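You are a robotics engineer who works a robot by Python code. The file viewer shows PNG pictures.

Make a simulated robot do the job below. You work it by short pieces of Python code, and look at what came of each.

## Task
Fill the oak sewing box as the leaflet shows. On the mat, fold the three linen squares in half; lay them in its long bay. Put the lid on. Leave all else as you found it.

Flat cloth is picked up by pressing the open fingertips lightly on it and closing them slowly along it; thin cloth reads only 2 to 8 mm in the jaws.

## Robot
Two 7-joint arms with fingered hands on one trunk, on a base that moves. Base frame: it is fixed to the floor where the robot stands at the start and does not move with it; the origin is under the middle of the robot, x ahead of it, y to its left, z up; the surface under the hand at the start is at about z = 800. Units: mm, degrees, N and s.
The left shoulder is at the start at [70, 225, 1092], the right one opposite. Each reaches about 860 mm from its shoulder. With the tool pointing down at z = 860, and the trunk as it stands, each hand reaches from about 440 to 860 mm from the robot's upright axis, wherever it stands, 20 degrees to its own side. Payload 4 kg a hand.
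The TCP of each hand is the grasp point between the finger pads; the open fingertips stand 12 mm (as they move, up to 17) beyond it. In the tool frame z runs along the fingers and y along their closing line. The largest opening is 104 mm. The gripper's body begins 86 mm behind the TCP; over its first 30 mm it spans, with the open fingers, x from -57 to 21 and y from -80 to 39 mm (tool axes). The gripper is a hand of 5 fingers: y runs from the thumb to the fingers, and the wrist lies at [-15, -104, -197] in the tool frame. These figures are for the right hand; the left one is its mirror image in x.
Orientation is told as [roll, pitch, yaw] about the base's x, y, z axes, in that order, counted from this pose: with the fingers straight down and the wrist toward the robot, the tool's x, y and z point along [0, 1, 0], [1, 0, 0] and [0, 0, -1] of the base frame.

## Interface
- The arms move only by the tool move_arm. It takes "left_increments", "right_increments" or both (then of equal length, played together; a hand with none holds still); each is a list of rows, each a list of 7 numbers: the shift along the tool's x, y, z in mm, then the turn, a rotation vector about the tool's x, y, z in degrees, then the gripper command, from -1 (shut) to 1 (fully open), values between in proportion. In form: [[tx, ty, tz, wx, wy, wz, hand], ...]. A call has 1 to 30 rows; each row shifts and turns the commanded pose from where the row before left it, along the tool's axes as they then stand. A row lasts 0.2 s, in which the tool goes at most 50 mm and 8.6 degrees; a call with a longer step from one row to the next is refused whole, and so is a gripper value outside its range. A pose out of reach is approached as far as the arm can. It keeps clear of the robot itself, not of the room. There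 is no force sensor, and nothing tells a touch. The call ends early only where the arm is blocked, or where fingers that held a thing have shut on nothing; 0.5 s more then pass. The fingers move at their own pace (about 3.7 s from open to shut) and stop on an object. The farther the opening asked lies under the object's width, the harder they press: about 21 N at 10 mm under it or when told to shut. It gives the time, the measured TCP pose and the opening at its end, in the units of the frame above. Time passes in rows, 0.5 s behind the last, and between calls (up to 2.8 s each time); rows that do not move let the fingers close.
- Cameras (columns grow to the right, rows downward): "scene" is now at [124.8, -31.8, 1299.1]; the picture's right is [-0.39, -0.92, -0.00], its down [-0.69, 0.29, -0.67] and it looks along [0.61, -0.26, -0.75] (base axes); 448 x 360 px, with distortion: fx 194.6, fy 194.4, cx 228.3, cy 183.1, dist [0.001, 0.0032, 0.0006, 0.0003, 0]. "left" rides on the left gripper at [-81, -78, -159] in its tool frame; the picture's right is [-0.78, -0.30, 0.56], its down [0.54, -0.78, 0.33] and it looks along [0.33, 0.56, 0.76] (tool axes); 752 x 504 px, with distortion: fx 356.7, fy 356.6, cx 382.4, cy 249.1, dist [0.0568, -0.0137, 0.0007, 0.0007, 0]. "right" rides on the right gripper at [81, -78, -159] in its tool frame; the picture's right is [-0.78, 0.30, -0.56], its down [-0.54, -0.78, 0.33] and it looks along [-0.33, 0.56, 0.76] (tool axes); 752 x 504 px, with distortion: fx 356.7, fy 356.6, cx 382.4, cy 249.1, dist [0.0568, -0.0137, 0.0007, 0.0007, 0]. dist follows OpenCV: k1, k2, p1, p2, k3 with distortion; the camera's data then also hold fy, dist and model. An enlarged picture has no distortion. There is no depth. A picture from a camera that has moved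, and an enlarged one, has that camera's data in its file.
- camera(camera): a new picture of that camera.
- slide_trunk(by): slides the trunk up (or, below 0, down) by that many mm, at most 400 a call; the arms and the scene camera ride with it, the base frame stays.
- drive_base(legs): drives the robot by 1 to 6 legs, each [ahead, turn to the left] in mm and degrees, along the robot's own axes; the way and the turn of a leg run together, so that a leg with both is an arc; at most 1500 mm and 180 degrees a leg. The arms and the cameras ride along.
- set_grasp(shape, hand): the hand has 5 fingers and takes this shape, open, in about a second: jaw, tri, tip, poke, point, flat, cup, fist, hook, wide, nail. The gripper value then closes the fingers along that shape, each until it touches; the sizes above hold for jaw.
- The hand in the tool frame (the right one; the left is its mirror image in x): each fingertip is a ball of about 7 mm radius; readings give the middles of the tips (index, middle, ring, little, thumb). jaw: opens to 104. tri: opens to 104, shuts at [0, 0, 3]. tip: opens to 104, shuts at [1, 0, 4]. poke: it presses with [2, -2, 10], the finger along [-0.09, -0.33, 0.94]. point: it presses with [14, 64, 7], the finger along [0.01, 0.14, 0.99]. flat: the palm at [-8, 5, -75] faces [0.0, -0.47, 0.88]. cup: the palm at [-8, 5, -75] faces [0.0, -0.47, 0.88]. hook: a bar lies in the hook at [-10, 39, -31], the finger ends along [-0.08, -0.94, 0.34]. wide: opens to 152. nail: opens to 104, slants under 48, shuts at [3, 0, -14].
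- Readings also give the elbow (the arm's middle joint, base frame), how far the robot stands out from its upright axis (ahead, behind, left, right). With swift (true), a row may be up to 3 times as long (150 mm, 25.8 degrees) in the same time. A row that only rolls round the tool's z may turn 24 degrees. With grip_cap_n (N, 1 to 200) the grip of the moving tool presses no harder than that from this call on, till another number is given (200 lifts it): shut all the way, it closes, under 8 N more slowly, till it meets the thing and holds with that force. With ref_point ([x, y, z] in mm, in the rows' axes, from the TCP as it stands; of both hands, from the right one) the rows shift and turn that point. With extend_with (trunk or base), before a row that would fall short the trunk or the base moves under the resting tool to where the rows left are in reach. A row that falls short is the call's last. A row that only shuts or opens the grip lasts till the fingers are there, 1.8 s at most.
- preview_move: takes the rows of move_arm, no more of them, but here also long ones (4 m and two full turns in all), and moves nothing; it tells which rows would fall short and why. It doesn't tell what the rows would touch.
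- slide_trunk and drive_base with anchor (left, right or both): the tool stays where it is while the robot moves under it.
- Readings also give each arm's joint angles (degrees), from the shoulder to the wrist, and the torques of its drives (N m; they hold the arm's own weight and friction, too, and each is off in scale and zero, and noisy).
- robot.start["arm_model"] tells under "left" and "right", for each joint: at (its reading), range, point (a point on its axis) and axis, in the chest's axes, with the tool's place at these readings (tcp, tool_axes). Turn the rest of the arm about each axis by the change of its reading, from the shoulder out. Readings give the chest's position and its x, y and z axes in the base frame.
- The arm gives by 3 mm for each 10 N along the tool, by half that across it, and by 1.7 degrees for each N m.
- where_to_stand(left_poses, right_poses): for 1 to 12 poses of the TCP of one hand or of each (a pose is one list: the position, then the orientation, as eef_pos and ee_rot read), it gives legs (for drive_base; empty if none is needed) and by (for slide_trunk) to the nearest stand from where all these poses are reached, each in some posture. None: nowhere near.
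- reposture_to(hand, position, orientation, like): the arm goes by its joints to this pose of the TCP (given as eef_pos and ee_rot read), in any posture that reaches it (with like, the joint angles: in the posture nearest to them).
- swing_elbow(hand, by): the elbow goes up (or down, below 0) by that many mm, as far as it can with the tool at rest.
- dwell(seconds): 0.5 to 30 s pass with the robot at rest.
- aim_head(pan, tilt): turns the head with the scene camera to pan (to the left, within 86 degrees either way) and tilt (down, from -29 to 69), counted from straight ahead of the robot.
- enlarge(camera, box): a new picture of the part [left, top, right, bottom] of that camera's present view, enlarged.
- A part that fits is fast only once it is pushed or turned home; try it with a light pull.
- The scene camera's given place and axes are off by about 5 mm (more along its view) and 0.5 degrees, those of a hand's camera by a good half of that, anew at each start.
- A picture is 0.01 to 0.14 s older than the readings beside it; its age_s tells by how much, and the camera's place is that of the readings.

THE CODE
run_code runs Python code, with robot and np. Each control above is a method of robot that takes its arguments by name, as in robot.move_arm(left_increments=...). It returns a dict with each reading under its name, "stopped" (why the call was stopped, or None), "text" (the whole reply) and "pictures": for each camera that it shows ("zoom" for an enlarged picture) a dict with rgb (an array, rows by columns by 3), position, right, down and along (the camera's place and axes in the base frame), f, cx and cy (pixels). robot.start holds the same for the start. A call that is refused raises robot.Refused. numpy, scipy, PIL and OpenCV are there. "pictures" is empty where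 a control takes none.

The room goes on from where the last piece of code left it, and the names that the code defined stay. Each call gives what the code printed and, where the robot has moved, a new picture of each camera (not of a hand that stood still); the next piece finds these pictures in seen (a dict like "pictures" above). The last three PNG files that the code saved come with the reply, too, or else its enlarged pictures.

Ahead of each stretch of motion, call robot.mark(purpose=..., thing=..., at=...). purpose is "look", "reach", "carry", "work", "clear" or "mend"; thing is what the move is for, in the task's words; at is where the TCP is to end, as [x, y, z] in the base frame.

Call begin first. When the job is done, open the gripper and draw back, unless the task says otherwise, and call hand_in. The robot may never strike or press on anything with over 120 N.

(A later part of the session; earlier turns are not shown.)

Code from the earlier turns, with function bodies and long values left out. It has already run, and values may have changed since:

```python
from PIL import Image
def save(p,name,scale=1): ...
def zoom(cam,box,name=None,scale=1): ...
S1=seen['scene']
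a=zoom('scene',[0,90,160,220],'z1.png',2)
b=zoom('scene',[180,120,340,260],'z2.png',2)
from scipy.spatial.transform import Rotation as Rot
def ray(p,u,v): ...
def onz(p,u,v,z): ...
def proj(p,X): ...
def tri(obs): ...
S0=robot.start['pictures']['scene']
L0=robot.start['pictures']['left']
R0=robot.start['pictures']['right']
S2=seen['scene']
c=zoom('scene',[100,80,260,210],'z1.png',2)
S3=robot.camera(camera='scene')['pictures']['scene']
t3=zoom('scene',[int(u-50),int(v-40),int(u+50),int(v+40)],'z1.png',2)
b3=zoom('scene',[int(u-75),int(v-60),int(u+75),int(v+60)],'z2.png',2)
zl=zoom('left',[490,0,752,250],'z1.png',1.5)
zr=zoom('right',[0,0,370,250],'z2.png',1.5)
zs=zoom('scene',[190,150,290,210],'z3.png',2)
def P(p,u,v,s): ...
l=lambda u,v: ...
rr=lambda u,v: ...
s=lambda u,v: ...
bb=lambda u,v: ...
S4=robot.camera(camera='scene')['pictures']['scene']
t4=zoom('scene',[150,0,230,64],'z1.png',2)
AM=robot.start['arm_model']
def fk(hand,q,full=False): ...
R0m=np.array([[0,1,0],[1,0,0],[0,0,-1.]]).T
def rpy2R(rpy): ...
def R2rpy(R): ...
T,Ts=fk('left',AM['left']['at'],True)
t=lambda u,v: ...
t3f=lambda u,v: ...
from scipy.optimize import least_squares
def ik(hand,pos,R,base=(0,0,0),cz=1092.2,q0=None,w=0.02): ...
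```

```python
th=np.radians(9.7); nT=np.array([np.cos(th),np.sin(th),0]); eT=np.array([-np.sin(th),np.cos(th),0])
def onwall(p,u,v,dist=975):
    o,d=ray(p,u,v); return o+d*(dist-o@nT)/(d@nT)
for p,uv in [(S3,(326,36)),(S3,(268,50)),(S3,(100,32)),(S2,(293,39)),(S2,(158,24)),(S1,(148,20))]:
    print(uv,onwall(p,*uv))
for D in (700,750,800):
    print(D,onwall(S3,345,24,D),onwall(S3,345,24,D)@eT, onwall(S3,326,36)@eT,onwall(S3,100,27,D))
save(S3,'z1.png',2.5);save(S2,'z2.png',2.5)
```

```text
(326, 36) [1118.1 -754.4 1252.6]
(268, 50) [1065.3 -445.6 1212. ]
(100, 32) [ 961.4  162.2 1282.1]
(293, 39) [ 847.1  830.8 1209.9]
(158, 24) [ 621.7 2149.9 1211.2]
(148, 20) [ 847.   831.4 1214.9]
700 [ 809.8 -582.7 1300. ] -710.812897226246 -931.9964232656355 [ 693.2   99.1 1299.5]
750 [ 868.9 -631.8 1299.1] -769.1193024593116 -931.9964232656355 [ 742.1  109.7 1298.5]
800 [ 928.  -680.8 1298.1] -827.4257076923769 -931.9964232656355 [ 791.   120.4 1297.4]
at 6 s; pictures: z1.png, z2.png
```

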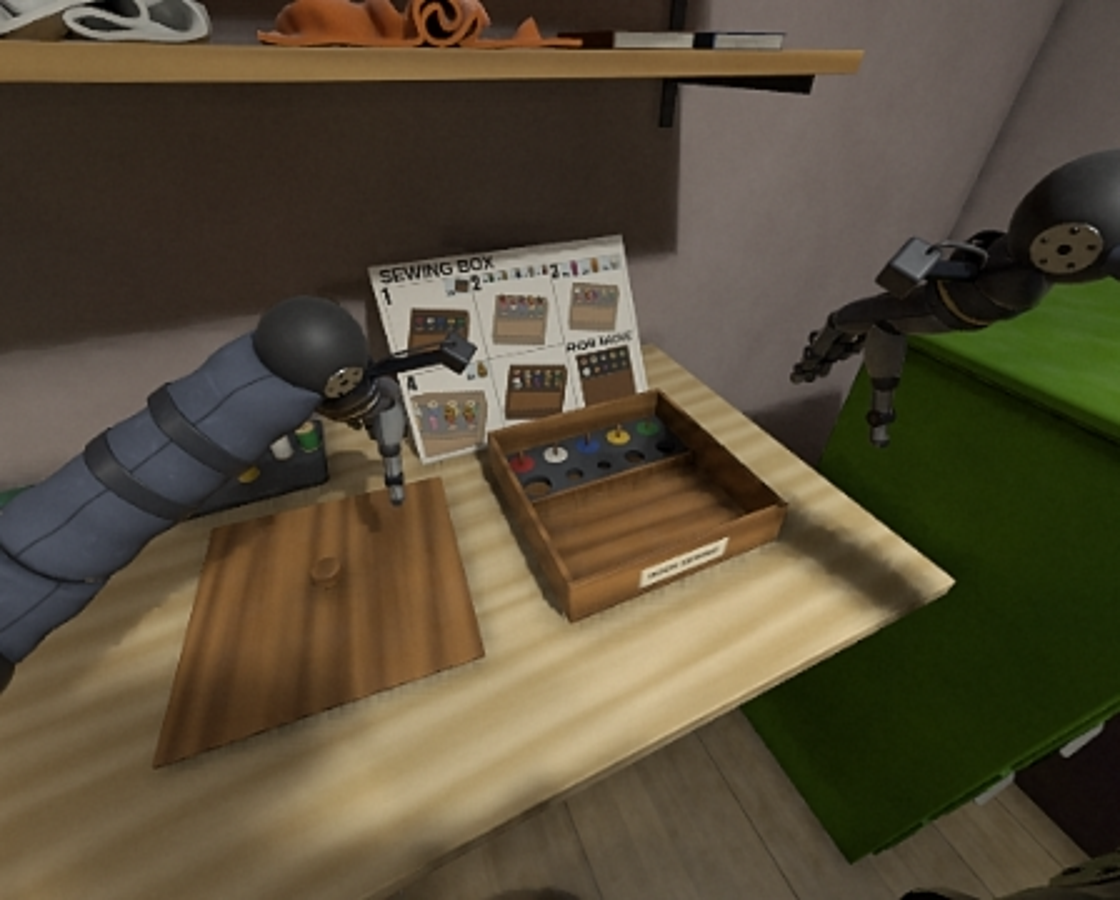

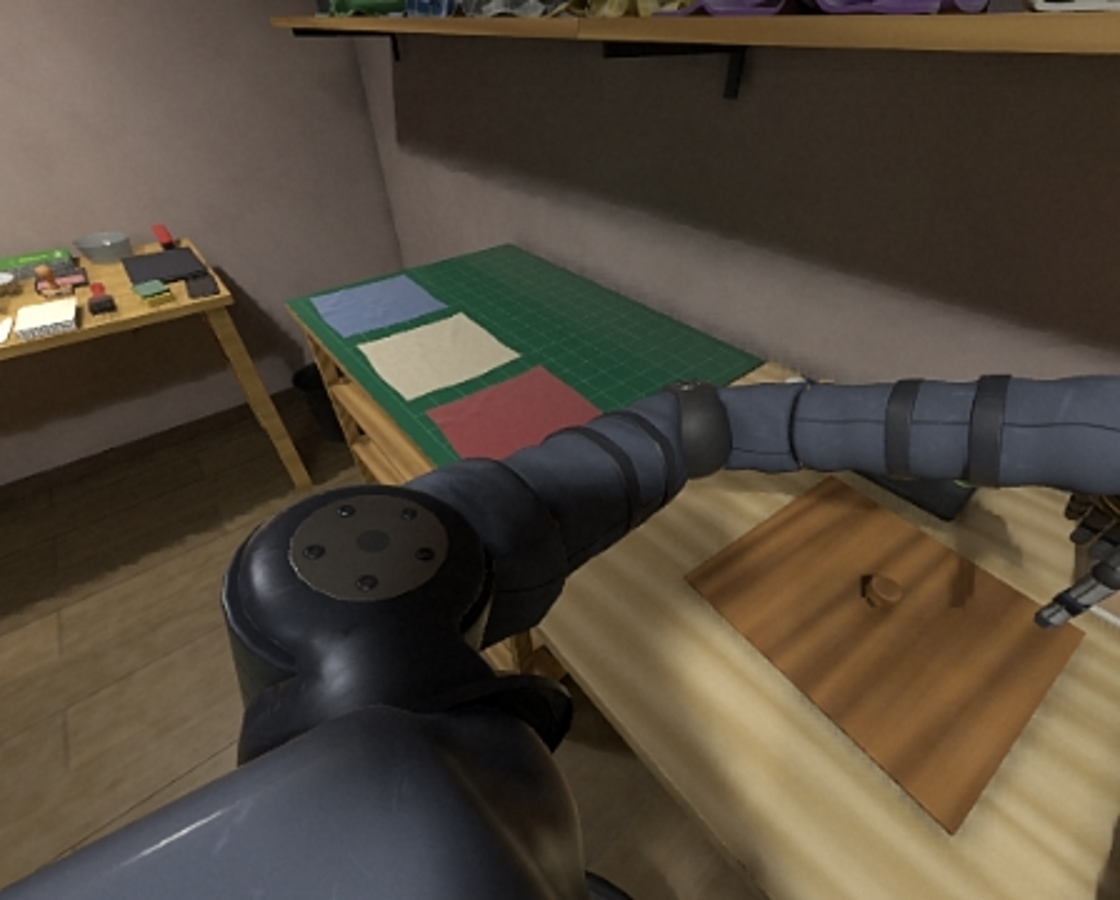

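```python
from scipy.spatial.transform import Slerp
ST=dict(robot.start)
def upd(r):
    for k,v in r.items():
        if k not in('pictures',): ST[k]=v
    return r
def pose(h): return np.array(ST[h+'_eef_pos'],float),rpy2R(ST[h+'_ee_rot'])
GR={'left':1.0,'right':1.0}
def gv(w,full=104.): return float(np.clip(2*w/full-1,-1,1))
def path(h,wps,v=45.,w=8.0,blend=40.,ease=True,start=None,n=None):
    """wps: list of (pos, rpy or R or None, grip or None). Smooth, eased rows."""
    p0,Ra=start if start is not None else pose(h)
    Ps=[np.array(p0,float)];Rs=[Ra];Gs=[GR[h]]
    for wp in wps:
        p,r,g=(list(wp)+[None,None])[:3]
        Ps.append(Ps[-1] if p is None else np.array(p,float))
        Rs.append(Rs[-1] if r is None else (np.array(r) if np.ndim(r)==2 else rpy2R(r)))
        Gs.append(Gs[-1] if g is None else g)
    Ps=np.array(Ps);RR=Rot.from_matrix(np.array(Rs))
    seg=[max(np.linalg.norm(Ps[i+1]-Ps[i])/v,np.degrees((RR[i].inv()*RR[i+1]).magnitude())/w,1e-3) for i in range(len(Ps)-1)]
    T=np.r_[0,np.cumsum(seg)];sl=Slerp(T,RR)
    def at(t):
        p=np.array([np.interp(t,T,Ps[:,k]) for k in range(3)])
        for i in range(1,len(Ps)-1):
            b=min(blend/v,seg[i-1]/2,seg[i]/2)
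            if b>0 and abs(t-T[i])<b:
                A=np.array([np.interp(T[i]-b,T,Ps[:,k]) for k in range(3)]);C=np.array([np.interp(T[i]+b,T,Ps[:,k]) for k in range(3)])
                s=(t-T[i]+b)/(2*b);p=(1-s)**2*A+2*s*(1-s)*Ps[i]+s*s*C
        return p,sl(min(max(t,0),T[-1])).as_matrix(),float(np.interp(t,T,Gs))
    tot=T[-1]
    if n is None:
        n=int(np.ceil(tot))+ (1 if ease and tot>1.0 else 0)+(1 if ease and tot>4 else 0)
    wts=np.ones(n)
    if ease and n>=3:
        if n>=6: wts[[0,-1]]=0.35; wts[[1,-2]]=0.75
        else: wts[[0,-1]]=0.55
    ts=np.cumsum(wts)/wts.sum()*tot
    return [at(t) for t in ts]
def rows_of(h,pl,start=None):
    p,R=start if start is not None else pose(h); rows=[]
    for q,Q,g in pl:
        rows.append([*map(float,R.T@(q-p)),*map(float,Rot.from_matrix(R.T@Q).as_rotvec(degrees=True)),float(np.clip(g,-1,1))]);p,R=q,Q
    return rows
def show(r):
    s='t %.1f stopped=%s'%(r['t'],r['stopped'])
    for h in('left','right'):
        s+='\n %s %s %s w=%s q=%s elbow=%s'%(h,r[h+'_eef_pos'],r[h+'_ee_rot'],r[h+'_grip_width'],r[h+'_joint angles'],r[h+'_elbow'])
    s+='\n base %s chest %s'%(r['robot x, y, heading'],r['chest position'])
    print(s)
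def run(L=None,Rr=None,quiet=False,**kw):
    out=None;n=max(len(L or []),len(Rr or []))
    if L is not None and len(L)<n: L=L+[[0,0,0,0,0,0,L[-1][6]]]*(n-len(L))
    if Rr is not None and len(Rr)<n: Rr=Rr+[[0,0,0,0,0,0,Rr[-1][6]]]*(n-len(Rr))
    for i in range(0,n,30):
        a=dict(kw)
        if L is not None:a['left_increments']=L[i:i+30];GR['left']=a['left_increments'][-1][6]
        if Rr is not None:a['right_increments']=Rr[i:i+30];GR['right']=a['right_increments'][-1][6]
        out=upd(robot.move_arm(**a))
        if out['stopped']:break
    if not quiet or out['stopped']: show(out)
    return out
def go(h,wps,quiet=False,cap=None,**kw):
    rows=rows_of(h,path(h,wps,**kw));a={} if cap is None else dict(grip_cap_n=cap)
    return run(rows,None,quiet,**a) if h=='left' else run(None,rows,quiet,**a)
def prev(h,wps,**kw):
    rows=rows_of(h,path(h,wps,**kw))
    print(len(rows),robot.preview_move(**{h+'_increments':rows[:30]})['text'])
prev('left',[([690,470,960],[0,0,-15])])
print(ik('left',[690,470,960],rpy2R([0,0,-15])))
```

```text
12 every row is in reach
left fingertips at the last pose, as now bent (base frame): [[745.0, 449.0, 957.0], [750.0, 466.0, 956.0], [755.0, 482.0, 960.0], [756.0, 497.0, 979.0], [633.0, 485.0, 958.0]]
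(array([ 76.5,  45.5, -39.2,  48.5,  67.7, -77.9, -22.4]), np.float64(0.030912542058364727))
at 6 s; pictures: scene
```

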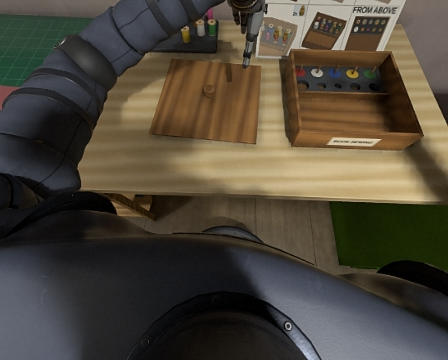

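```python
CAL=[]
def keep(cam,box):
    p=zoom(cam,box) if box is not None else robot.camera(camera=cam)['pictures'][cam]
    p=dict(p);p['cam']=cam
    if cam!='scene': p['tcp'],p['R']=pose(cam)
    else: p['head']=ST['head pan, tilt']
    CAL.append(p);return p
for p_,c_ in((zl,'left'),(zr,'right')):
    p_['cam']=c_;p_['tcp'],p_['R']=pose(c_);CAL.append(p_)
b4=keep('scene',[285,40,405,110]);
lid4=keep('scene',[140,45,270,150])
lh=keep('left',[280,150,480,284]); lt=keep('left',[340,360,500,467])
rh=keep('right',[350,170,510,277]); rt=keep('right',[290,360,450,467])
robot.mark(purpose="reach", thing="spools on the tray", at=[690,470,960])
r=go('left',[([690,470,960],[0,0,-15])])
upd(robot.aim_head(pan=20,tilt=42))
S5=keep('scene',None)
u,v=proj(S5,[[830,350,820]])[0]
t5=keep('scene',[int(u-50),int(v-35),int(u+50),int(v+35)]);save(t5,'z1.png',2.5)
```

```text
t 9.0 stopped=None
 left [690.0, 470.2, 960.9] [0.0, -0.1, -15.0] w=103.7 q=[77.9, 46.6, -43.4, 48.6, 70.8, -76.6, -21.8] elbow=[304.0, 455.0, 1057.0]
 right [465.8, -395.0, 1033.0] [0.0, 0.1, 0.0] w=103.7 q=[4.5, 106.9, 10.6, 116.4, 93.3, -63.4, 31.9] elbow=[82.0, -540.0, 1193.0]
 base [-2.4, 1.6, -0.2] chest [0.1, -0.1, 1092.4]
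at 10 s; pictures: scene, left, z1.png
```

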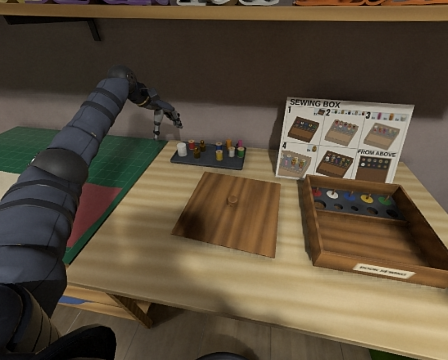

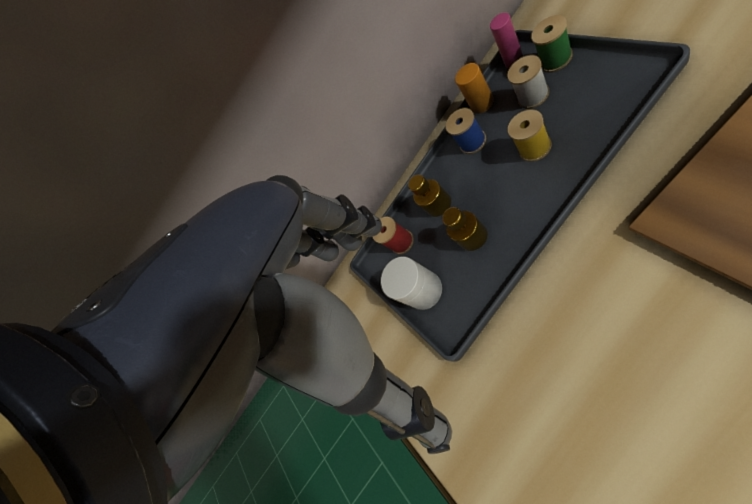

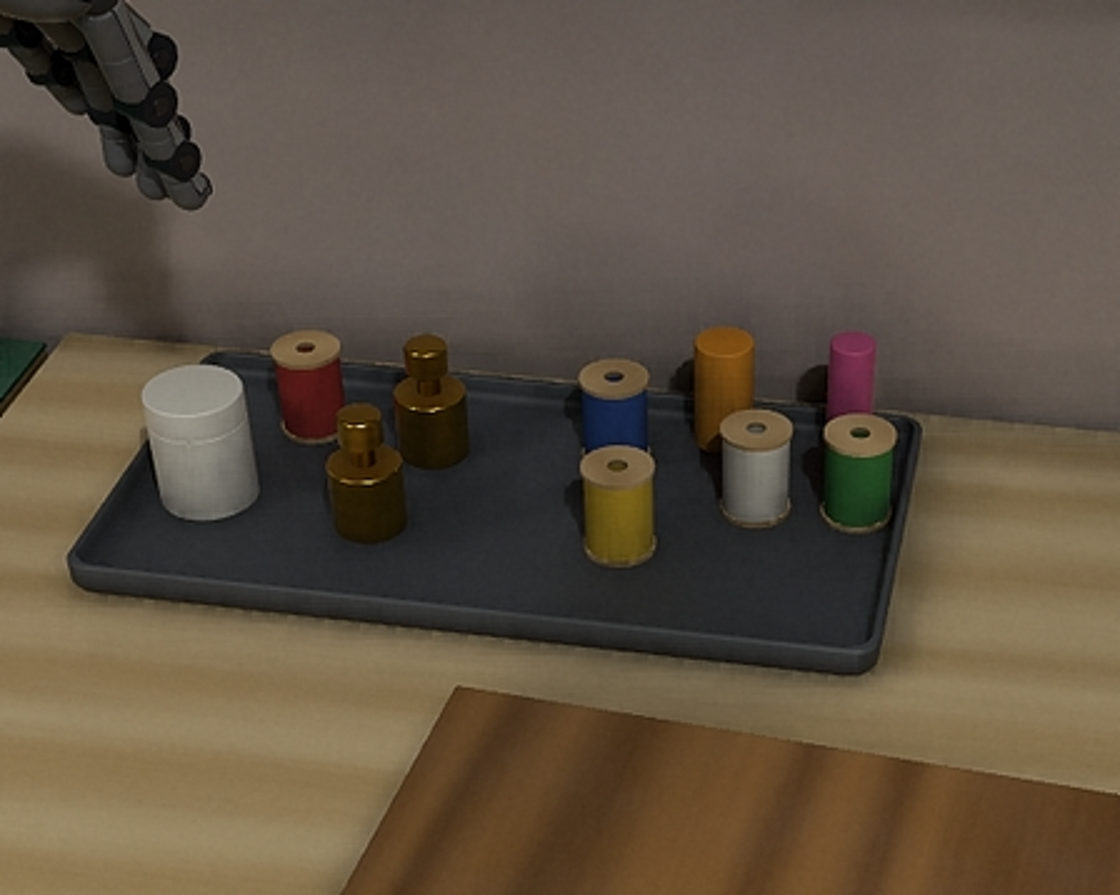

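```python
L5=keep('left',None)
la=keep('left',[410,5,640,165]);save(la,'z1.png',1.5)
lb=keep('left',[330,160,560,320]);save(lb,'z2.png',1.5)
u,v=proj(S5,[[620,-220,830]])[0]
b5=keep('scene',[295,165,415,260]);save(b5,'z3.png',2.5)
```

```text
at 10 s; pictures: z1.png, z2.png, z3.png
```

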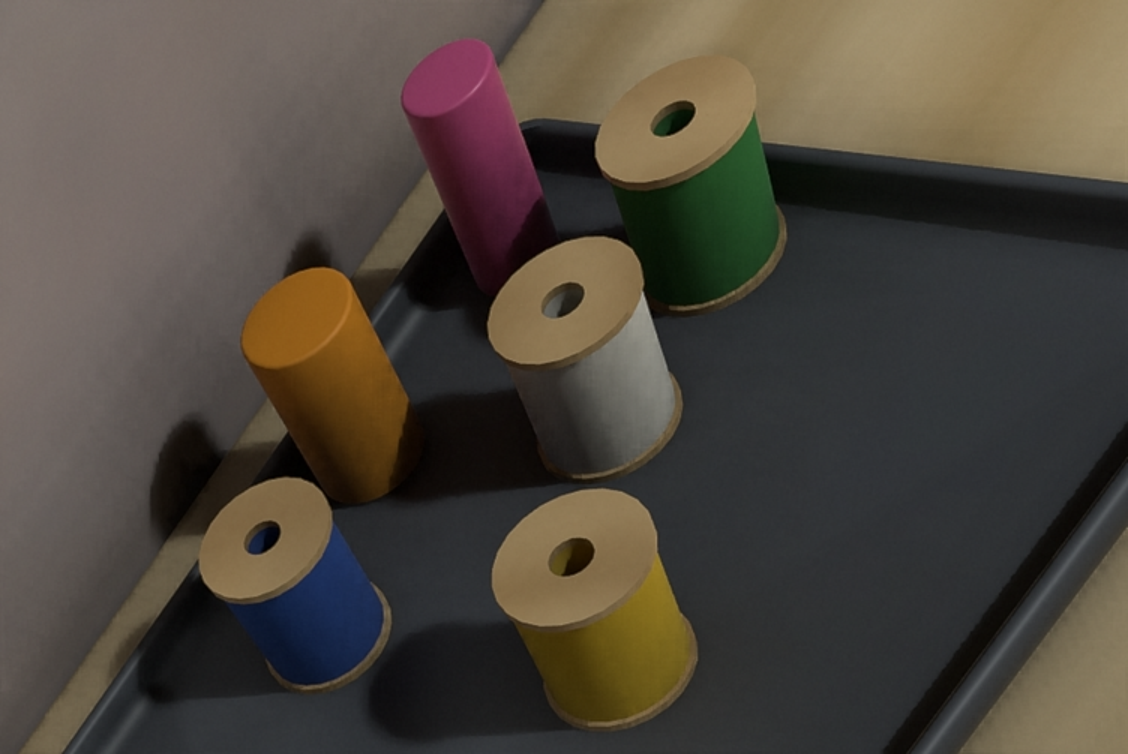

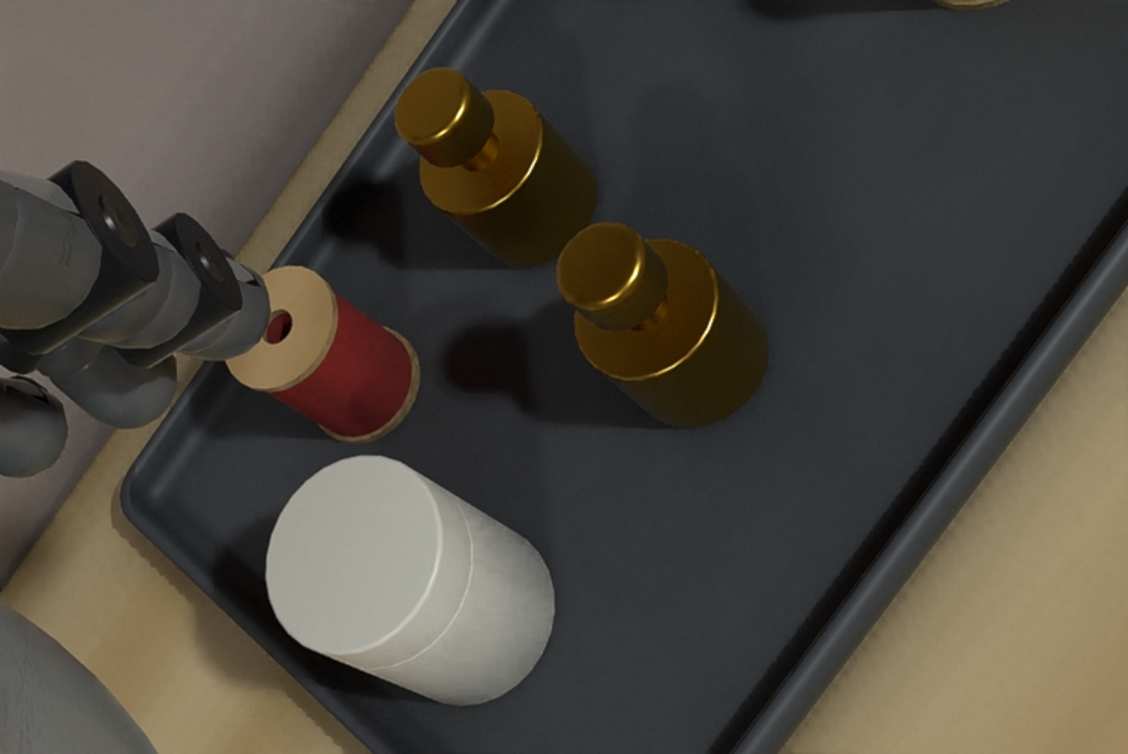

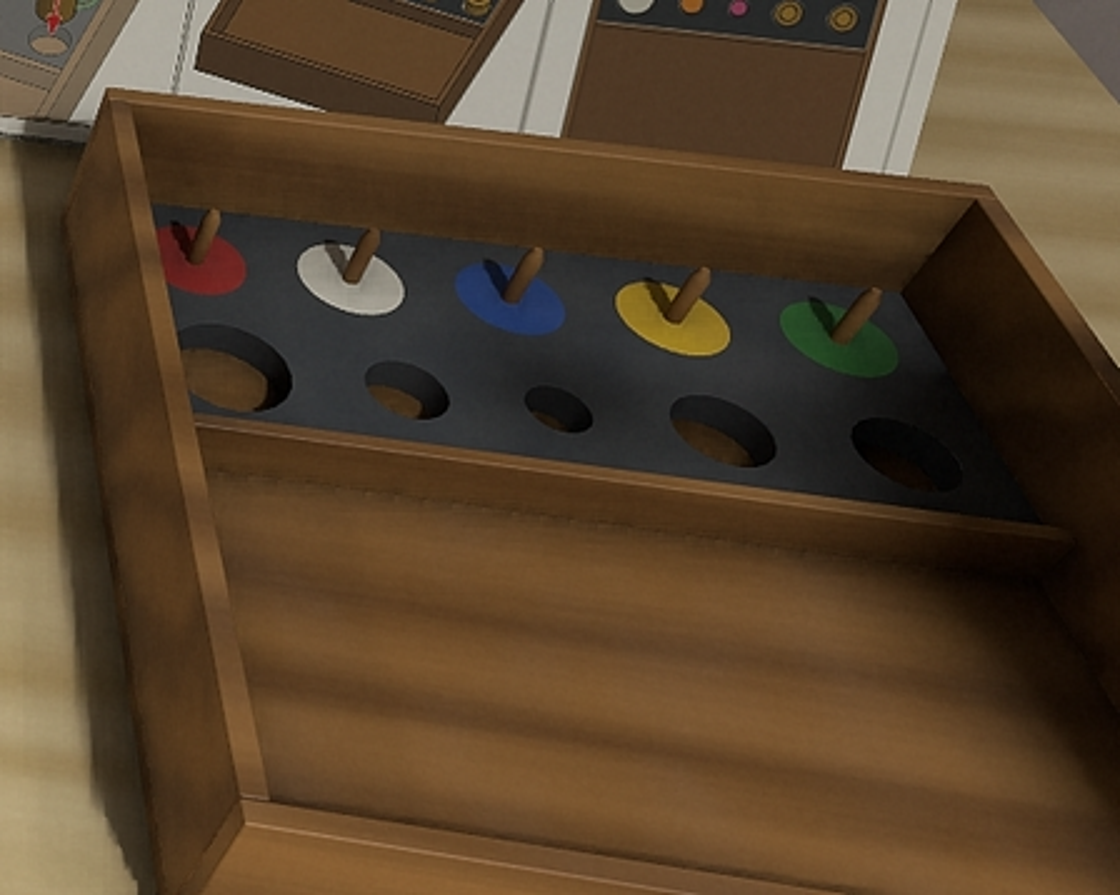

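```python
save(b4,'z1.png',2.5);save(lid4,'z2.png',2.5)
im=np.vstack([np.hstack([lh['rgb'][:500],lt['rgb'][:500]]),np.hstack([rh['rgb'][:500],rt['rgb'][:500]])]);save(im,'z3.png')
```

```text
at 10 s; pictures: z1.png, z2.png, z3.png
```

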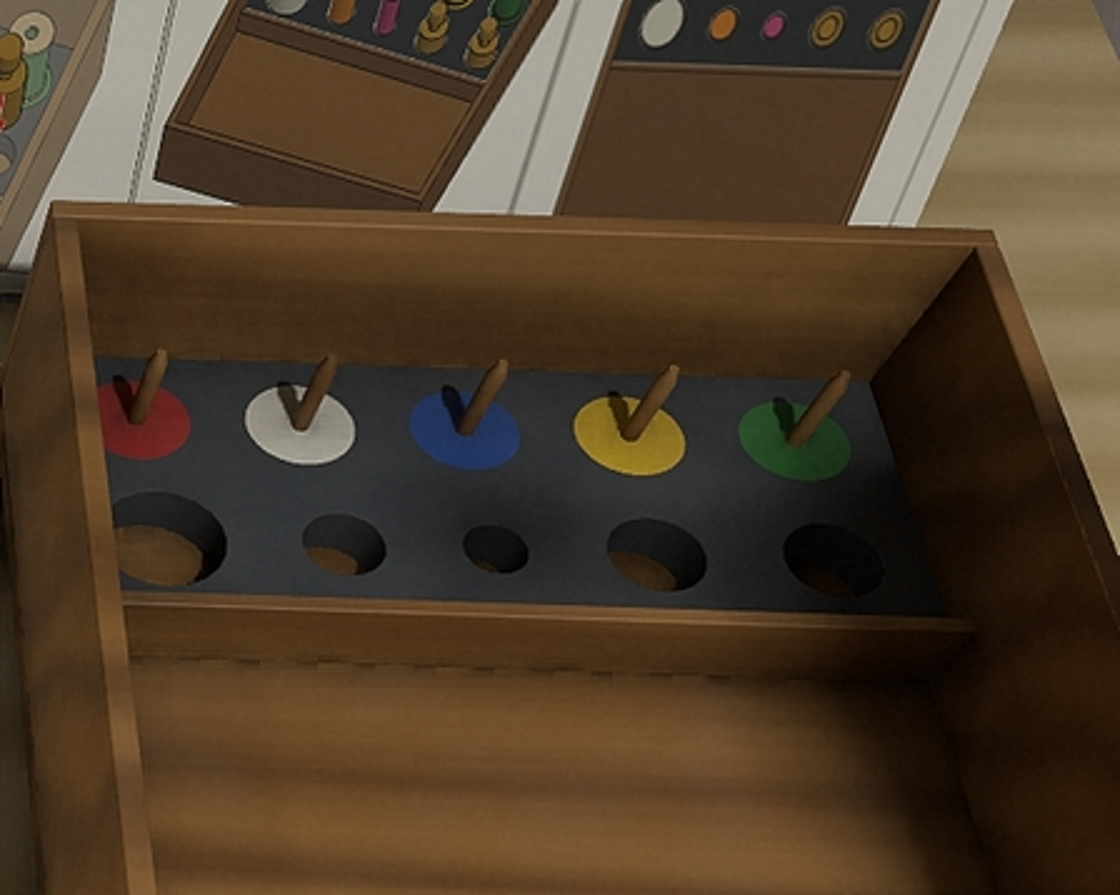

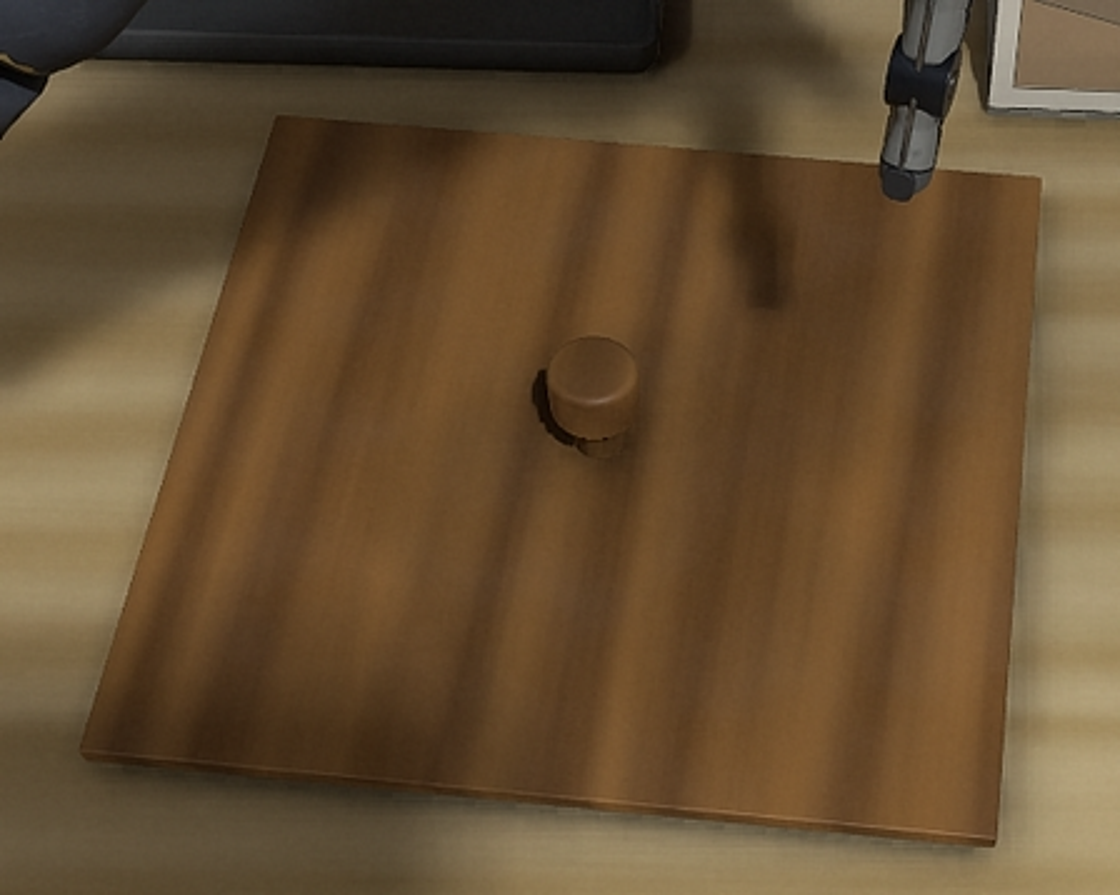

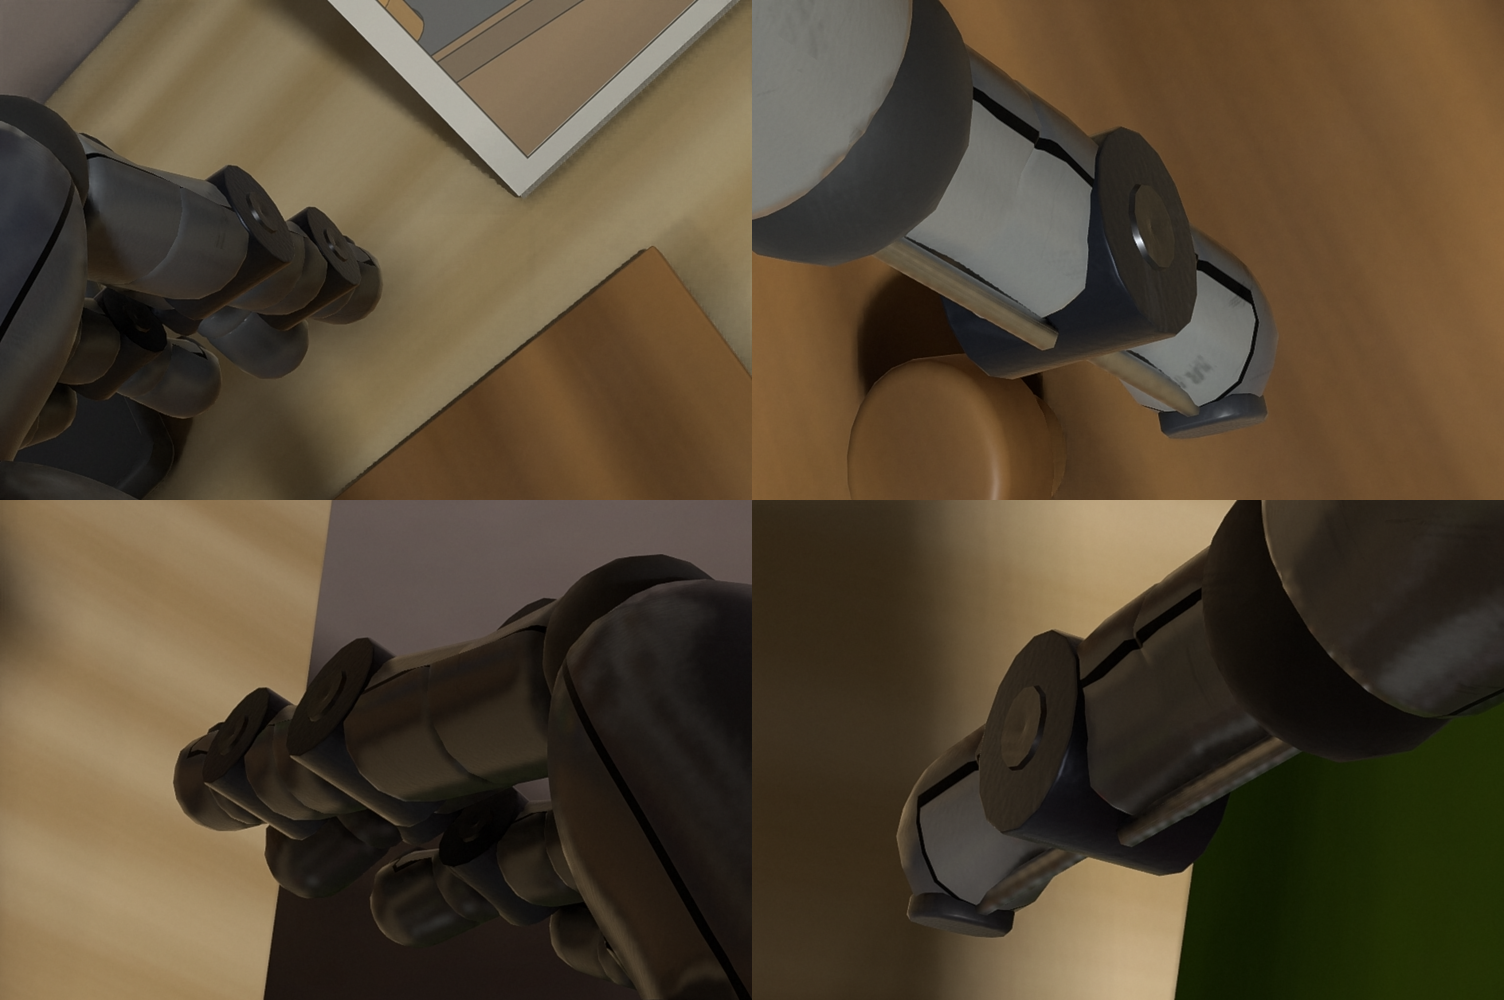

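```python
for p_ in (zs,b3,t3,t4,a,b,c,S0,S1,S2,S3,S4): p_['cam']='scene'
L0['cam']='left';R0['cam']='right'
L0['tcp'],L0['R']=zl['tcp'],zl['R'];R0['tcp'],R0['R']=zr['tcp'],zr['R']
OBS=[]
def ob(p,s,sig=1.0,**k):
    for n,(u,v) in k.items(): OBS.append((n,p,(u+0.5)/s-0.5,(v+0.5)/s-0.5,sig))
ob(zl,1.5,rt=(593,346),wt=(800,164),wb=(800,241),rb=(606,406),h1=(806,510),cfl=(336,344),lidfr=(190,650),leaf=(88,576))
ob(zr,1.5,rt=(347,29),wt=(525,135),bt=(681,229),yt=(819,313),gt=(945,389),rb=(347,88),wb=(516,186),bb=(667,274),yb=(801,352),gb=(923,423),h1=(274,188),h2=(472,293),h3=(617,370),h4=(754,445),h5=(890,516),cfr=(1071,349))
ob(zs,2,rt=(165,363),wt=(287,329),bt=(404,296),yt=(516,265),gt=(621,236),rb=(168,408),wb=(288,374),bb=(403,342),yb=(512,311),gb=(617,281),h1=(223,485),h2=(356,445),h3=(462,412),h4=(569,381),h5=(682,346),cfl=(41,297),cfr=(659,137))
ob(b5,2.5,rt=(213,211),wt=(373,229),bt=(537,249),yt=(704,269),gt=(876,289),wb=(351,278),bb=(510,298),yb=(673,318),gb=(839,339),h2=(406,390),h3=(558,409),h4=(722,431),h5=(906,455),cfl=(107,88),cfr=(989,185))
ob(b4,2.5,rt=(162,351),wt=(331,357),bt=(502,362),yt=(674,367),gt=(845,372),wb=(300,425),bb=(465,430),yb=(629,436),gb=(794,441),h2=(344,544),h3=(495,549),h4=(657,554),h5=(833,560),cfl=(52,201),cfr=(993,231))
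ob(lid4,2.5,lidfl=(276,116),lidfr=(1042,177),lidnr=(997,839),lidnl=(81,749),knob=(592,372),leaf=(1015,87))
ob(b,2,lidfl=(324,201),lidfr=(716,310),lidnr=(640,685),lidnl=(127,486),knob=(451,357))
ob(lh,1,lidfr=(653,246),leaf=(528,157))
ob(L5,1,lidfl=(631,226))
ob(L0,1,knob=(379,459))
ob(t5,2.5,Y=(617,465),W=(756,428),G=(860,433),B=(613,376),Rd=(305,348),O=(724,342),Pk=(853,344),J=(192,389),W1=(360,414),W2=(425,345),lidfl=(457,687))
ob(t4,2,Y=(389,318),W=(558,247),G=(690,243),lidfl=(244,654))
ob(t3,2,G=(611,259),lidfl=(286,620))
ob(la,1.5,Y=(572,557),W=(563,300),G=(674,119),B=(263,538),O=(297,317),Pk=(447,78))
ob(lb,1.5,Rd=(279,326),J=(353,554),W1=(600,265),W2=(432,106))
COR={k:np.zeros(6) for k in('scene','left','right')}
GP={}
def gkey(p): return (p['cam'],)+tuple(np.round(p['position']/1.5).astype(int))
def cam(p,cor=None,g=None):
    """corrected copy of picture p"""
    c=(cor or COR)[p['cam']]
    M=np.array([p['right'],p['down'],p['along']],float).T
    U,_,Vt=np.linalg.svd(M);M=U@Vt
    q=dict(p);pos=np.array(p['position'])+M@c[:3];M2=M@Rot.from_rotvec(np.radians(c[3:])).as_matrix()
    if g is not None:
        dR=Rot.from_rotvec(np.radians(g[3:])).as_matrix();o=p.get('tcp',pos)
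        pos=o+dR@(pos-o)+g[:3];M2=dR@M2
    q['position']=pos;q['right'],q['down'],q['along']=M2.T
    return q
PT={}
def cons0(X):
    r=[]
    for k in 'rwbyg': r+=list((X[k+'t']-X[k+'b'])[:2]/0.2)+[(X[k+'t'][2]-X['rt'][2])/0.2,(X[k+'b'][2]-X['rb'][2])/0.1]
    for k in range(1,6): r+=[(X['h%d'%k][2]-X['rb'][2])/0.3]
    for k in('W','G','B','Rd'): r+=[(X[k][2]-X['Y'][2])/0.2]
    r+=[(X['W1'][2]-X['W2'][2])/0.3,(X['cfl'][2]-X['cfr'][2])/0.3]
    for k in('lidfr','lidnr','lidnl'): r+=[(X[k][2]-X['lidfl'][2])/0.4]
    return r
EXTRA=[]
def BA(verbose=True):
    names=sorted({o[0] for o in OBS});gk=sorted({gkey(o[1]) for o in OBS})
    pics={}
    for o in OBS: pics.setdefault(id(o[1]),[o[1],[]])[1].append(o)
    for n in names:
        if n not in PT:
            oo=[(o[1],o[2],o[3]) for o in OBS if o[0]==n]
            PT[n]=tri(oo)[0] if len(oo)>1 else onz(*oo[0],820)
    x0=np.r_[COR['scene'],COR['left'],COR['right'],np.concatenate([GP.get(k,np.zeros(6)) for k in gk]),np.concatenate([PT[n] for n in names])]
    def unpack(x):
        cor=dict(scene=x[:6],left=x[6:12],right=x[12:18]);G={k:x[18+6*i:24+6*i] for i,k in enumerate(gk)}
        o=18+6*len(gk);X={n:x[o+3*i:o+3*i+3] for i,n in enumerate(names)};return cor,G,X
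    def f(x,det=False):
        cor,G,X=unpack(x);r=[];D=[]
        for p,os_ in pics.values():
            q=cam(p,cor,G[gkey(p)]);uv=proj(q,[X[o[0]] for o in os_])
            e=(uv-np.array([[o[2],o[3]] for o in os_]))/np.array([o[4]*0.6 for o in os_])[:,None];r+=list(e.ravel())
            if det: D+=[(o[0],gkey(p),ee*0.6*o[4]) for o,ee in zip(os_,e)]
        if det: return D
        r+=list(cor['scene']/[4,4,7,.5,.5,.5])+list(cor['left']/[2.2,2.2,4,.3,.3,.3])+list(cor['right']/[2.2,2.2,4,.3,.3,.3])
        for k,g in G.items(): r+=list(g/([.3,.3,.3,.06,.06,.06] if k[0]=='scene' else [.6,.6,.6,.12,.12,.12]))
        r+=cons0(X)
        for e in EXTRA: r+=list(e(X,cor,G))
        return np.array(r)
    s=least_squares(f,x0,loss='soft_l1',f_scale=2.0)
    cor,G,X=unpack(s.x);COR.update(cor);GP.update(G);PT.update(X)
    cov=np.linalg.pinv(s.jac.T@s.jac);sd=np.sqrt(np.diag(cov))
    if verbose:
        print('cost',s.cost,len(s.fun)-len(s.x))
        for i,k in enumerate(('scene','left','right')): print(k,np.round(cor[k],2).tolist(),np.round(sd[6*i:6*i+6],2).tolist())
        for k in gk: print(k,np.round(G[k],2).tolist())
        o=18+6*len(gk)
        for i,n in enumerate(names): print(n,X[n],sd[o+3*i:o+3*i+3])
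        for n,k,e in f(s.x,True):
            if np.linalg.norm(e)>1.5: print('  res',n,k,e)
BA()
```

```text
cost 38.571564870571464 161
scene [1.7, 4.41, 0.04, 0.13, 0.18, -0.19] [1.14, 0.98, 1.3, 0.11, 0.09, 0.08]
left [-1.36, 1.88, 2.88, -0.11, 0.01, 0.46] [1.45, 1.48, 1.81, 0.19, 0.2, 0.15]
right [-0.3, -0.52, -3.09, 0.08, 0.08, 0.12] [1.72, 1.61, 2.05, 0.2, 0.2, 0.16]
('left', np.int64(347), np.int64(-15), np.int64(736)) [0.02, 0.09, -0.13, 0.03, 0.02, -0.06]
('left', np.int64(396), np.int64(274), np.int64(746)) [-0.04, 0.08, 0.09, -0.01, 0.01, 0.02]
('right', np.int64(258), np.int64(-209), np.int64(795)) [-0.01, 0.06, 0.05, 0.0, -0.02, -0.01]
('scene', np.int64(71), np.int64(8), np.int64(849)) [-0.02, -0.01, -0.02, 0.02, -0.01, -0.01]
('scene', np.int64(82), np.int64(28), np.int64(869)) [-0.05, -0.02, 0.06, 0.01, -0.01, 0.0]
('scene', np.int64(88), np.int64(20), np.int64(872)) [0.01, -0.05, -0.03, -0.03, 0.02, 0.0]
('scene', np.int64(90), np.int64(-15), np.int64(874)) [0.07, 0.02, -0.02, -0.01, -0.01, -0.0]
B [860.3 335.8 841.4] [1.7 1.6 2.1]
G [853.6 227.7 841.3] [1.7 1.5 2.1]
J [773.3 481.4 853.7] [1.8 1.7 2.4]
O [886.6 297.  851.2] [1.9 1.6 2.3]
Pk [894.3 243.8 856.7] [1.9 1.6 2.2]
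Rd [837.2 465.9 841.4] [1.8 1.8 2.1]
W [843.  267.6 841.3] [1.7 1.5 2.1]
W1 [777.8 409.9 854.3] [1.6 1.6 2.2]
W2 [835.7 409.  854.3] [1.8 1.6 2.2]
Y [798.3 309.5 841.3] [1.6 1.5 2.1]
bb [ 717.3 -209.   822.1] [1.9 1.5 2.1]
bt [ 717.3 -208.8  847.3] [1.9 1.5 2.1]
cfl [728.6 -52.9 869.6] [2.  1.3 2.2]
cfr [ 779.8 -352.4  869.6] [2.3 1.9 2.2]
gb [ 736.1 -319.2  822.1] [2.  1.7 2.1]
gt [ 736.1 -319.   847.3] [2.  1.7 2.1]
h1 [ 645.2 -111.6  822.3] [1.6 1.3 2.1]
h2 [ 655.8 -170.7  822. ] [1.7 1.4 2.1]
h3 [ 664.4 -219.9  822. ] [1.8 1.5 2.1]
h4 [ 672.8 -272.   822.1] [1.8 1.6 2.1]
h5 [ 682.9 -329.2  822.1] [1.9 1.7 2.1]
knob [550.4 161.9 839.3] [1.6 1.2 2.1]
leaf [764.   43.2 811.1] [2.4 1.4 2.7]
lidfl [684.4 327.5 811.2] [1.5 1.4 2. ]
lidfr [715.2  25.3 811.2] [1.6 1.3 2. ]
lidnl [382.4 296.7 811.3] [1.3 1.4 2. ]
lidnr [412.4  -5.3 811.2] [1.2 1.1 2. ]
rb [698.4 -98.6 822.1] [1.8 1.3 2.1]
rt [698.4 -98.6 847.3] [1.8 1.3 2.1]
wb [ 707.6 -153.7  822.1] [1.8 1.4 2.1]
wt [ 707.7 -153.7  847.3] [1.8 1.4 2.1]
yb [ 726.6 -263.9  822.1] [1.9 1.6 2.1]
yt [ 726.6 -263.8  847.3] [1.9 1.6 2.1]
  res lidfr ('left', np.int64(347), np.int64(-15), np.int64(736)) [ 2.  -0.5]
  res leaf ('left', np.int64(347), np.int64(-15), np.int64(736)) [ 1.5 -0.1]
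at 10 s; pictures: none, as the robot has not moved
```

```python
def C(p): return cam(p,COR,GP.get(gkey(p)))
def oz(p,s,u,v,z): return onz(C(p),(u+.5)/s-.5,(v+.5)/s-.5,z)
w1=oz(la,1.5,540,8,800);w2=oz(la,1.5,25,750,800);w3=oz(lb,1.5,5,590,800);print('wall',w1,w2,w3,w1@nT,w2@nT,w3@nT)
ed=[oz(S4,1,80,188,800),oz(S4,1,250,195,800),oz(S4,1,447,202,800)];print('edge',[e@nT for e in ed])
d=PT['rb']-PT['gb'];print('box yaw',np.degrees(np.arctan2(-d[0],d[1])))
d=PT['lidfl']-PT['lidfr'];print('lid yaw',np.degrees(np.arctan2(-d[0],d[1])),np.linalg.norm(d),np.linalg.norm(PT['lidfr']-PT['lidnr']))
# leaflet corners
for nm,(u3,v3),(u5,v5) in (('TL',(147.5,107),(287.5,97.5)),('TR',(249,94),(414.5,105))):
    print(nm,tri([(C(S3),u3,v3),(C(S5),u5,v5)]))
def reachmargin(base,cz,poses):
    Rb=Rot.from_euler('z',base[2],degrees=True).as_matrix();sh=Rb@np.array([70,225,0])+[base[0],base[1],cz]
    return [np.linalg.norm(np.array(p)+rpy2R(r)@np.array([15,-104,-197])-sh) for p,r in poses]
poses=[([894,244,850],[0,0,10]),([887,297,845],[0,0,10]),([837,466,835],[0,0,15]),([860,336,835],[0,0,10]),([736,-319,860],[0,0,-40]),([683,-329,860],[0,0,-45])]
for base in [(70,0,0),(70,-20,-15),(80,-20,-20),(80,-20,-30),(90,-40,-25),(90,-30,-40)]:
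    print(base,np.array(reachmargin(base,1092,poses)),np.array(base[:2])@nT[:2])
T,Ts=fk('left',[76.5,45.5,-39.2,4,67.7,-77.9,-22.4],True);print(np.linalg.norm(Ts[5]-Ts[1]))
for e in (10,20,30,40): T,Ts=fk('left',[76.5,45.5,-39.2,e,67.7,-77.9,-22.4],True);print(e,np.linalg.norm(Ts[5]-Ts[1]))
```

```text
wall [950.5 183.8 800. ] [912.5 398.7 800. ] [882.  576.4 800. ] 967.8995079672662 966.5829053055406 966.5492631864267
edge [np.float64(258.4827846359275), np.float64(257.60825459421505), np.float64(260.3562374584932)]
box yaw 9.699195204745516
lid yaw 5.819955545106529 303.8008061286272 304.30119004750344
TL (array([ 901.6,   74. , 1065.2]), [0.9, 0.9])
TR (array([1019.3, -358.4, 1051.3]), [0.1, 0.1])
(70, 0, 0) [650.7 647.6 638.  627.2 703.4 672.6] 68.99924283621975
(70, -20, -15) [598.  599.3 605.8 582.9 631.3 600.9] 65.6294552449197
(80, -20, -20) [572.7 575.5 587.8 560.5 603.5 573.7] 75.48648993580824
(80, -20, -30) [547.1 553.  576.2 541.  562.6 532.8] 75.48648993580824
(90, -40, -25) [552.6 559.  583.  547.2 562.2 532. ] 81.97373703539671
(90, -30, -40) [522.8 533.7 572.7 526.1 508.1 478. ] 83.65863083104674
641.0084893147636
10 641.0593954153036
20 637.2454704689065
30 628.5865386730804
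40 615.1487025819899
at 10 s; pictures: none, as the robot has not moved
```

```python
print('cab floor',oz(S4,1,337,262,0),oz(S0,1,318,285,0),oz(S3,1,340,343,0))
print('leg',oz(S4,1,157,220,0),oz(S5,1,148,327,0))
print(tri([(C(S0),331,89),(C(S3),363,136)]))
save(S5,'z1.png',2.5)
```

```text
cab floor [ 227.3 -642.7    0. ] [ 211.3 -669.7    0. ] [ 222.1 -664.     0. ]
leg [241.  509.5   0. ] [236.3 527.5   0. ]
(array([ 403.9, -370.1, 1136. ]), [0.9, 0.9])
at 10 s; pictures: z1.png
```

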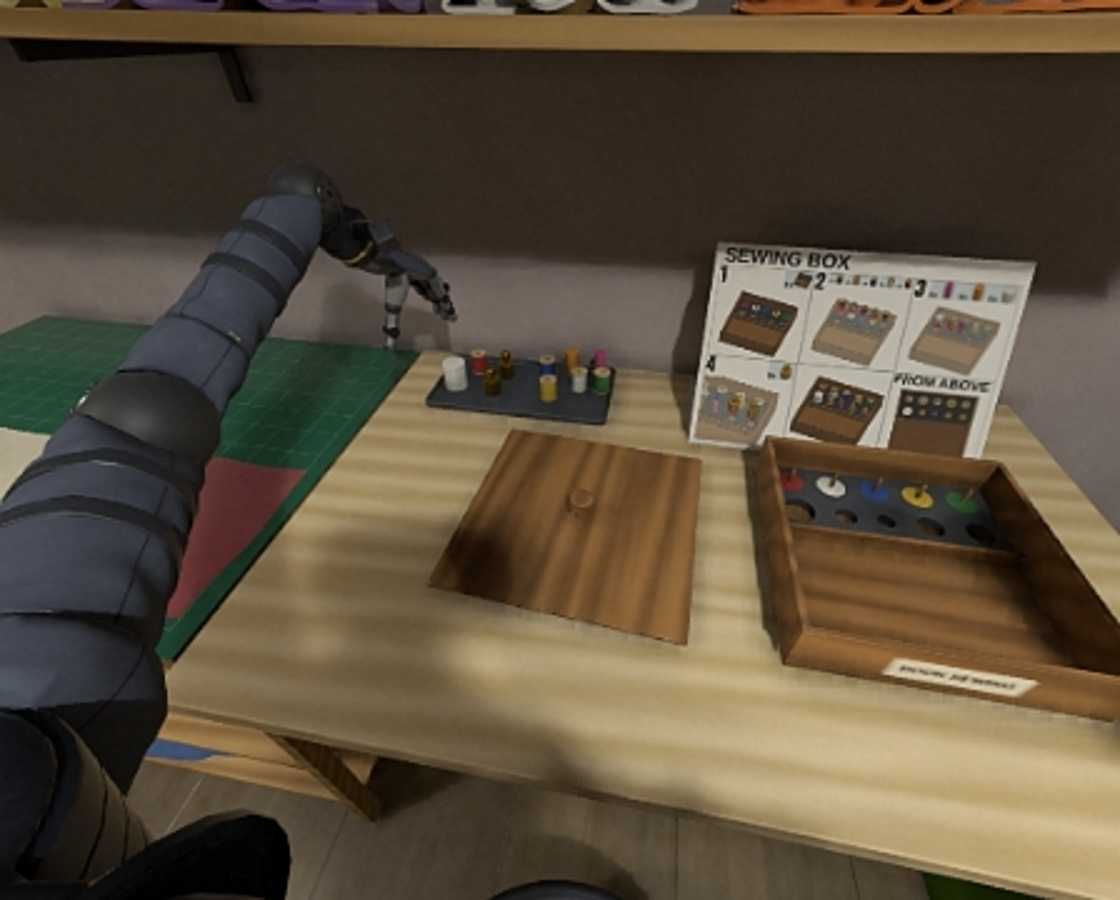

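```python
robot.mark(purpose="reach", thing="yellow spool", at=[798,310,835])
r=upd(robot.drive_base(legs=[[80,-20]],anchor='both'));show(r);print(r['text'][:300])
r=upd(robot.set_grasp(shape='tip',hand='left'));print(r['left_fingertips'],r['left_grip_width'])
```

```text
t 13.9 stopped=None
 left [691.3, 470.0, 960.2] [0.0, -0.3, -15.1] w=103.7 q=[50.3, 106.3, -52.1, 82.8, 111.4, -54.8, -18.4] elbow=[283.0, 493.0, 1150.0]
 right [466.4, -394.9, 1033.2] [-0.1, 0.3, 0.0] w=103.7 q=[-21.9, 130.1, 32.4, 118.2, 105.2, -44.3, 33.1] elbow=[76.0, -514.0, 1290.0]
 base [80.7, -14.0, -19.9] chest [79.3, -13.9, 1091.2]
t: 13.9
left_eef_pos: [691.3, 470.0, 960.2]
left_ee_rot: [0.0, -0.3, -15.1]
left_grip_width: 103.7
left_shape: jaw
left_fingertips: [[-5.9, 58.5, 3.5], [10.4, 59.2, 4.1], [27.2, 59.8, 0.5], [43.2, 56.7, -19.2], [-0.3, -59.4, 1.8]]
left_joint angles: [50.3, 106.3, -52.1, 82.8, 111.4, -54.8, -18.4]
le
[[-1.4, 58.2, 2.4], [8.9, -3.9, -45.5], [24.5, -7.1, -52.1], [37.1, -8.5, -57.1], [-0.3, -59.4, 1.8]] 103.4
at 15 s; pictures: scene
```

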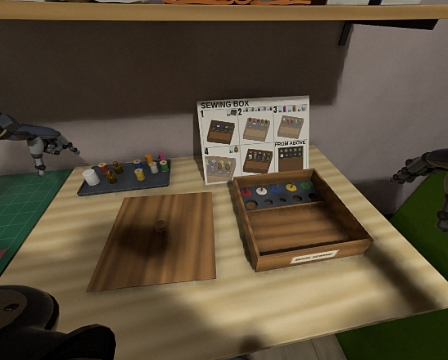

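```python
from PIL import ImageDraw
def circ(c,r,n=48,ax=None):
    t=np.linspace(0,2*np.pi,n)
    if ax is None: u,v=np.array([1.,0,0]),np.array([0,1.,0])
    else:
        ax=np.array(ax,float)/np.linalg.norm(ax);u=np.cross(ax,[0,1,0.]);u/=np.linalg.norm(u);v=np.cross(ax,u)
    return np.array(c)+r*(np.outer(np.cos(t),u)+np.outer(np.sin(t),v))
def over(p,name=None,s=1.5,pts=(),lines=(),q=None,gamma=1.0):
    q=q or C(p);rgb=p['rgb']
    if gamma!=1: rgb=(255*(rgb/255.)**gamma).astype(np.uint8)
    im=Image.fromarray(rgb);im=im.resize((int(im.width*s),int(im.height*s)),Image.BICUBIC);d=ImageDraw.Draw(im)
    for X in pts:
        u,v=(proj(q,X)[0]+.5)*s-.5;d.line([u-5,v,u+5,v],fill=(0,255,255));d.line([u,v-5,u,v+5],fill=(0,255,255))
    for Ln in lines:
        uv=(proj(q,Ln)+.5)*s-.5;d.line([tuple(x) for x in uv],fill=(255,0,255))
    if name: im.save(name)
    return np.array(im)
LAST={}
def look(camn,X,half=None,mm=60):
    """enlarged picture centred on 3D point X, about +-mm wide"""
    f=keep(camn,None);CAL.pop();q=C(f);u,v=proj(q,X)[0];H,W=f['rgb'].shape[:2]
    if half is None: half=mm*f['f']/max((np.array(X)-q['position'])@q['along'],30)
    half=max(half,W/12);hv=half*H/W
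    u=np.clip(u,half,W-half);v=np.clip(v,hv,H-hv)
    return keep(camn,[float(u-half),float(v-hv),float(u+half),float(v+hv)])
t6=look('scene',[830,350,830],mm=190);b6=look('scene',[700,-210,830],mm=170)
l6=keep('left',None)
over(t6,'z1.png',2.5,pts=[PT[k] for k in('Y','W','G','B','Rd','O','Pk','J','W1','W2','lidfl')])
over(b6,'z2.png',2.5,pts=[PT[k] for k in PT if k[0] in 'rwbygh' or k in('cfl','cfr')])
over(l6,'z3.png',1.5,pts=[PT[k] for k in('Y','W','G','B','Rd','O','Pk','J','W1','W2','lidfl')])
```

```text
at 15 s; pictures: z1.png, z2.png, z3.png
```

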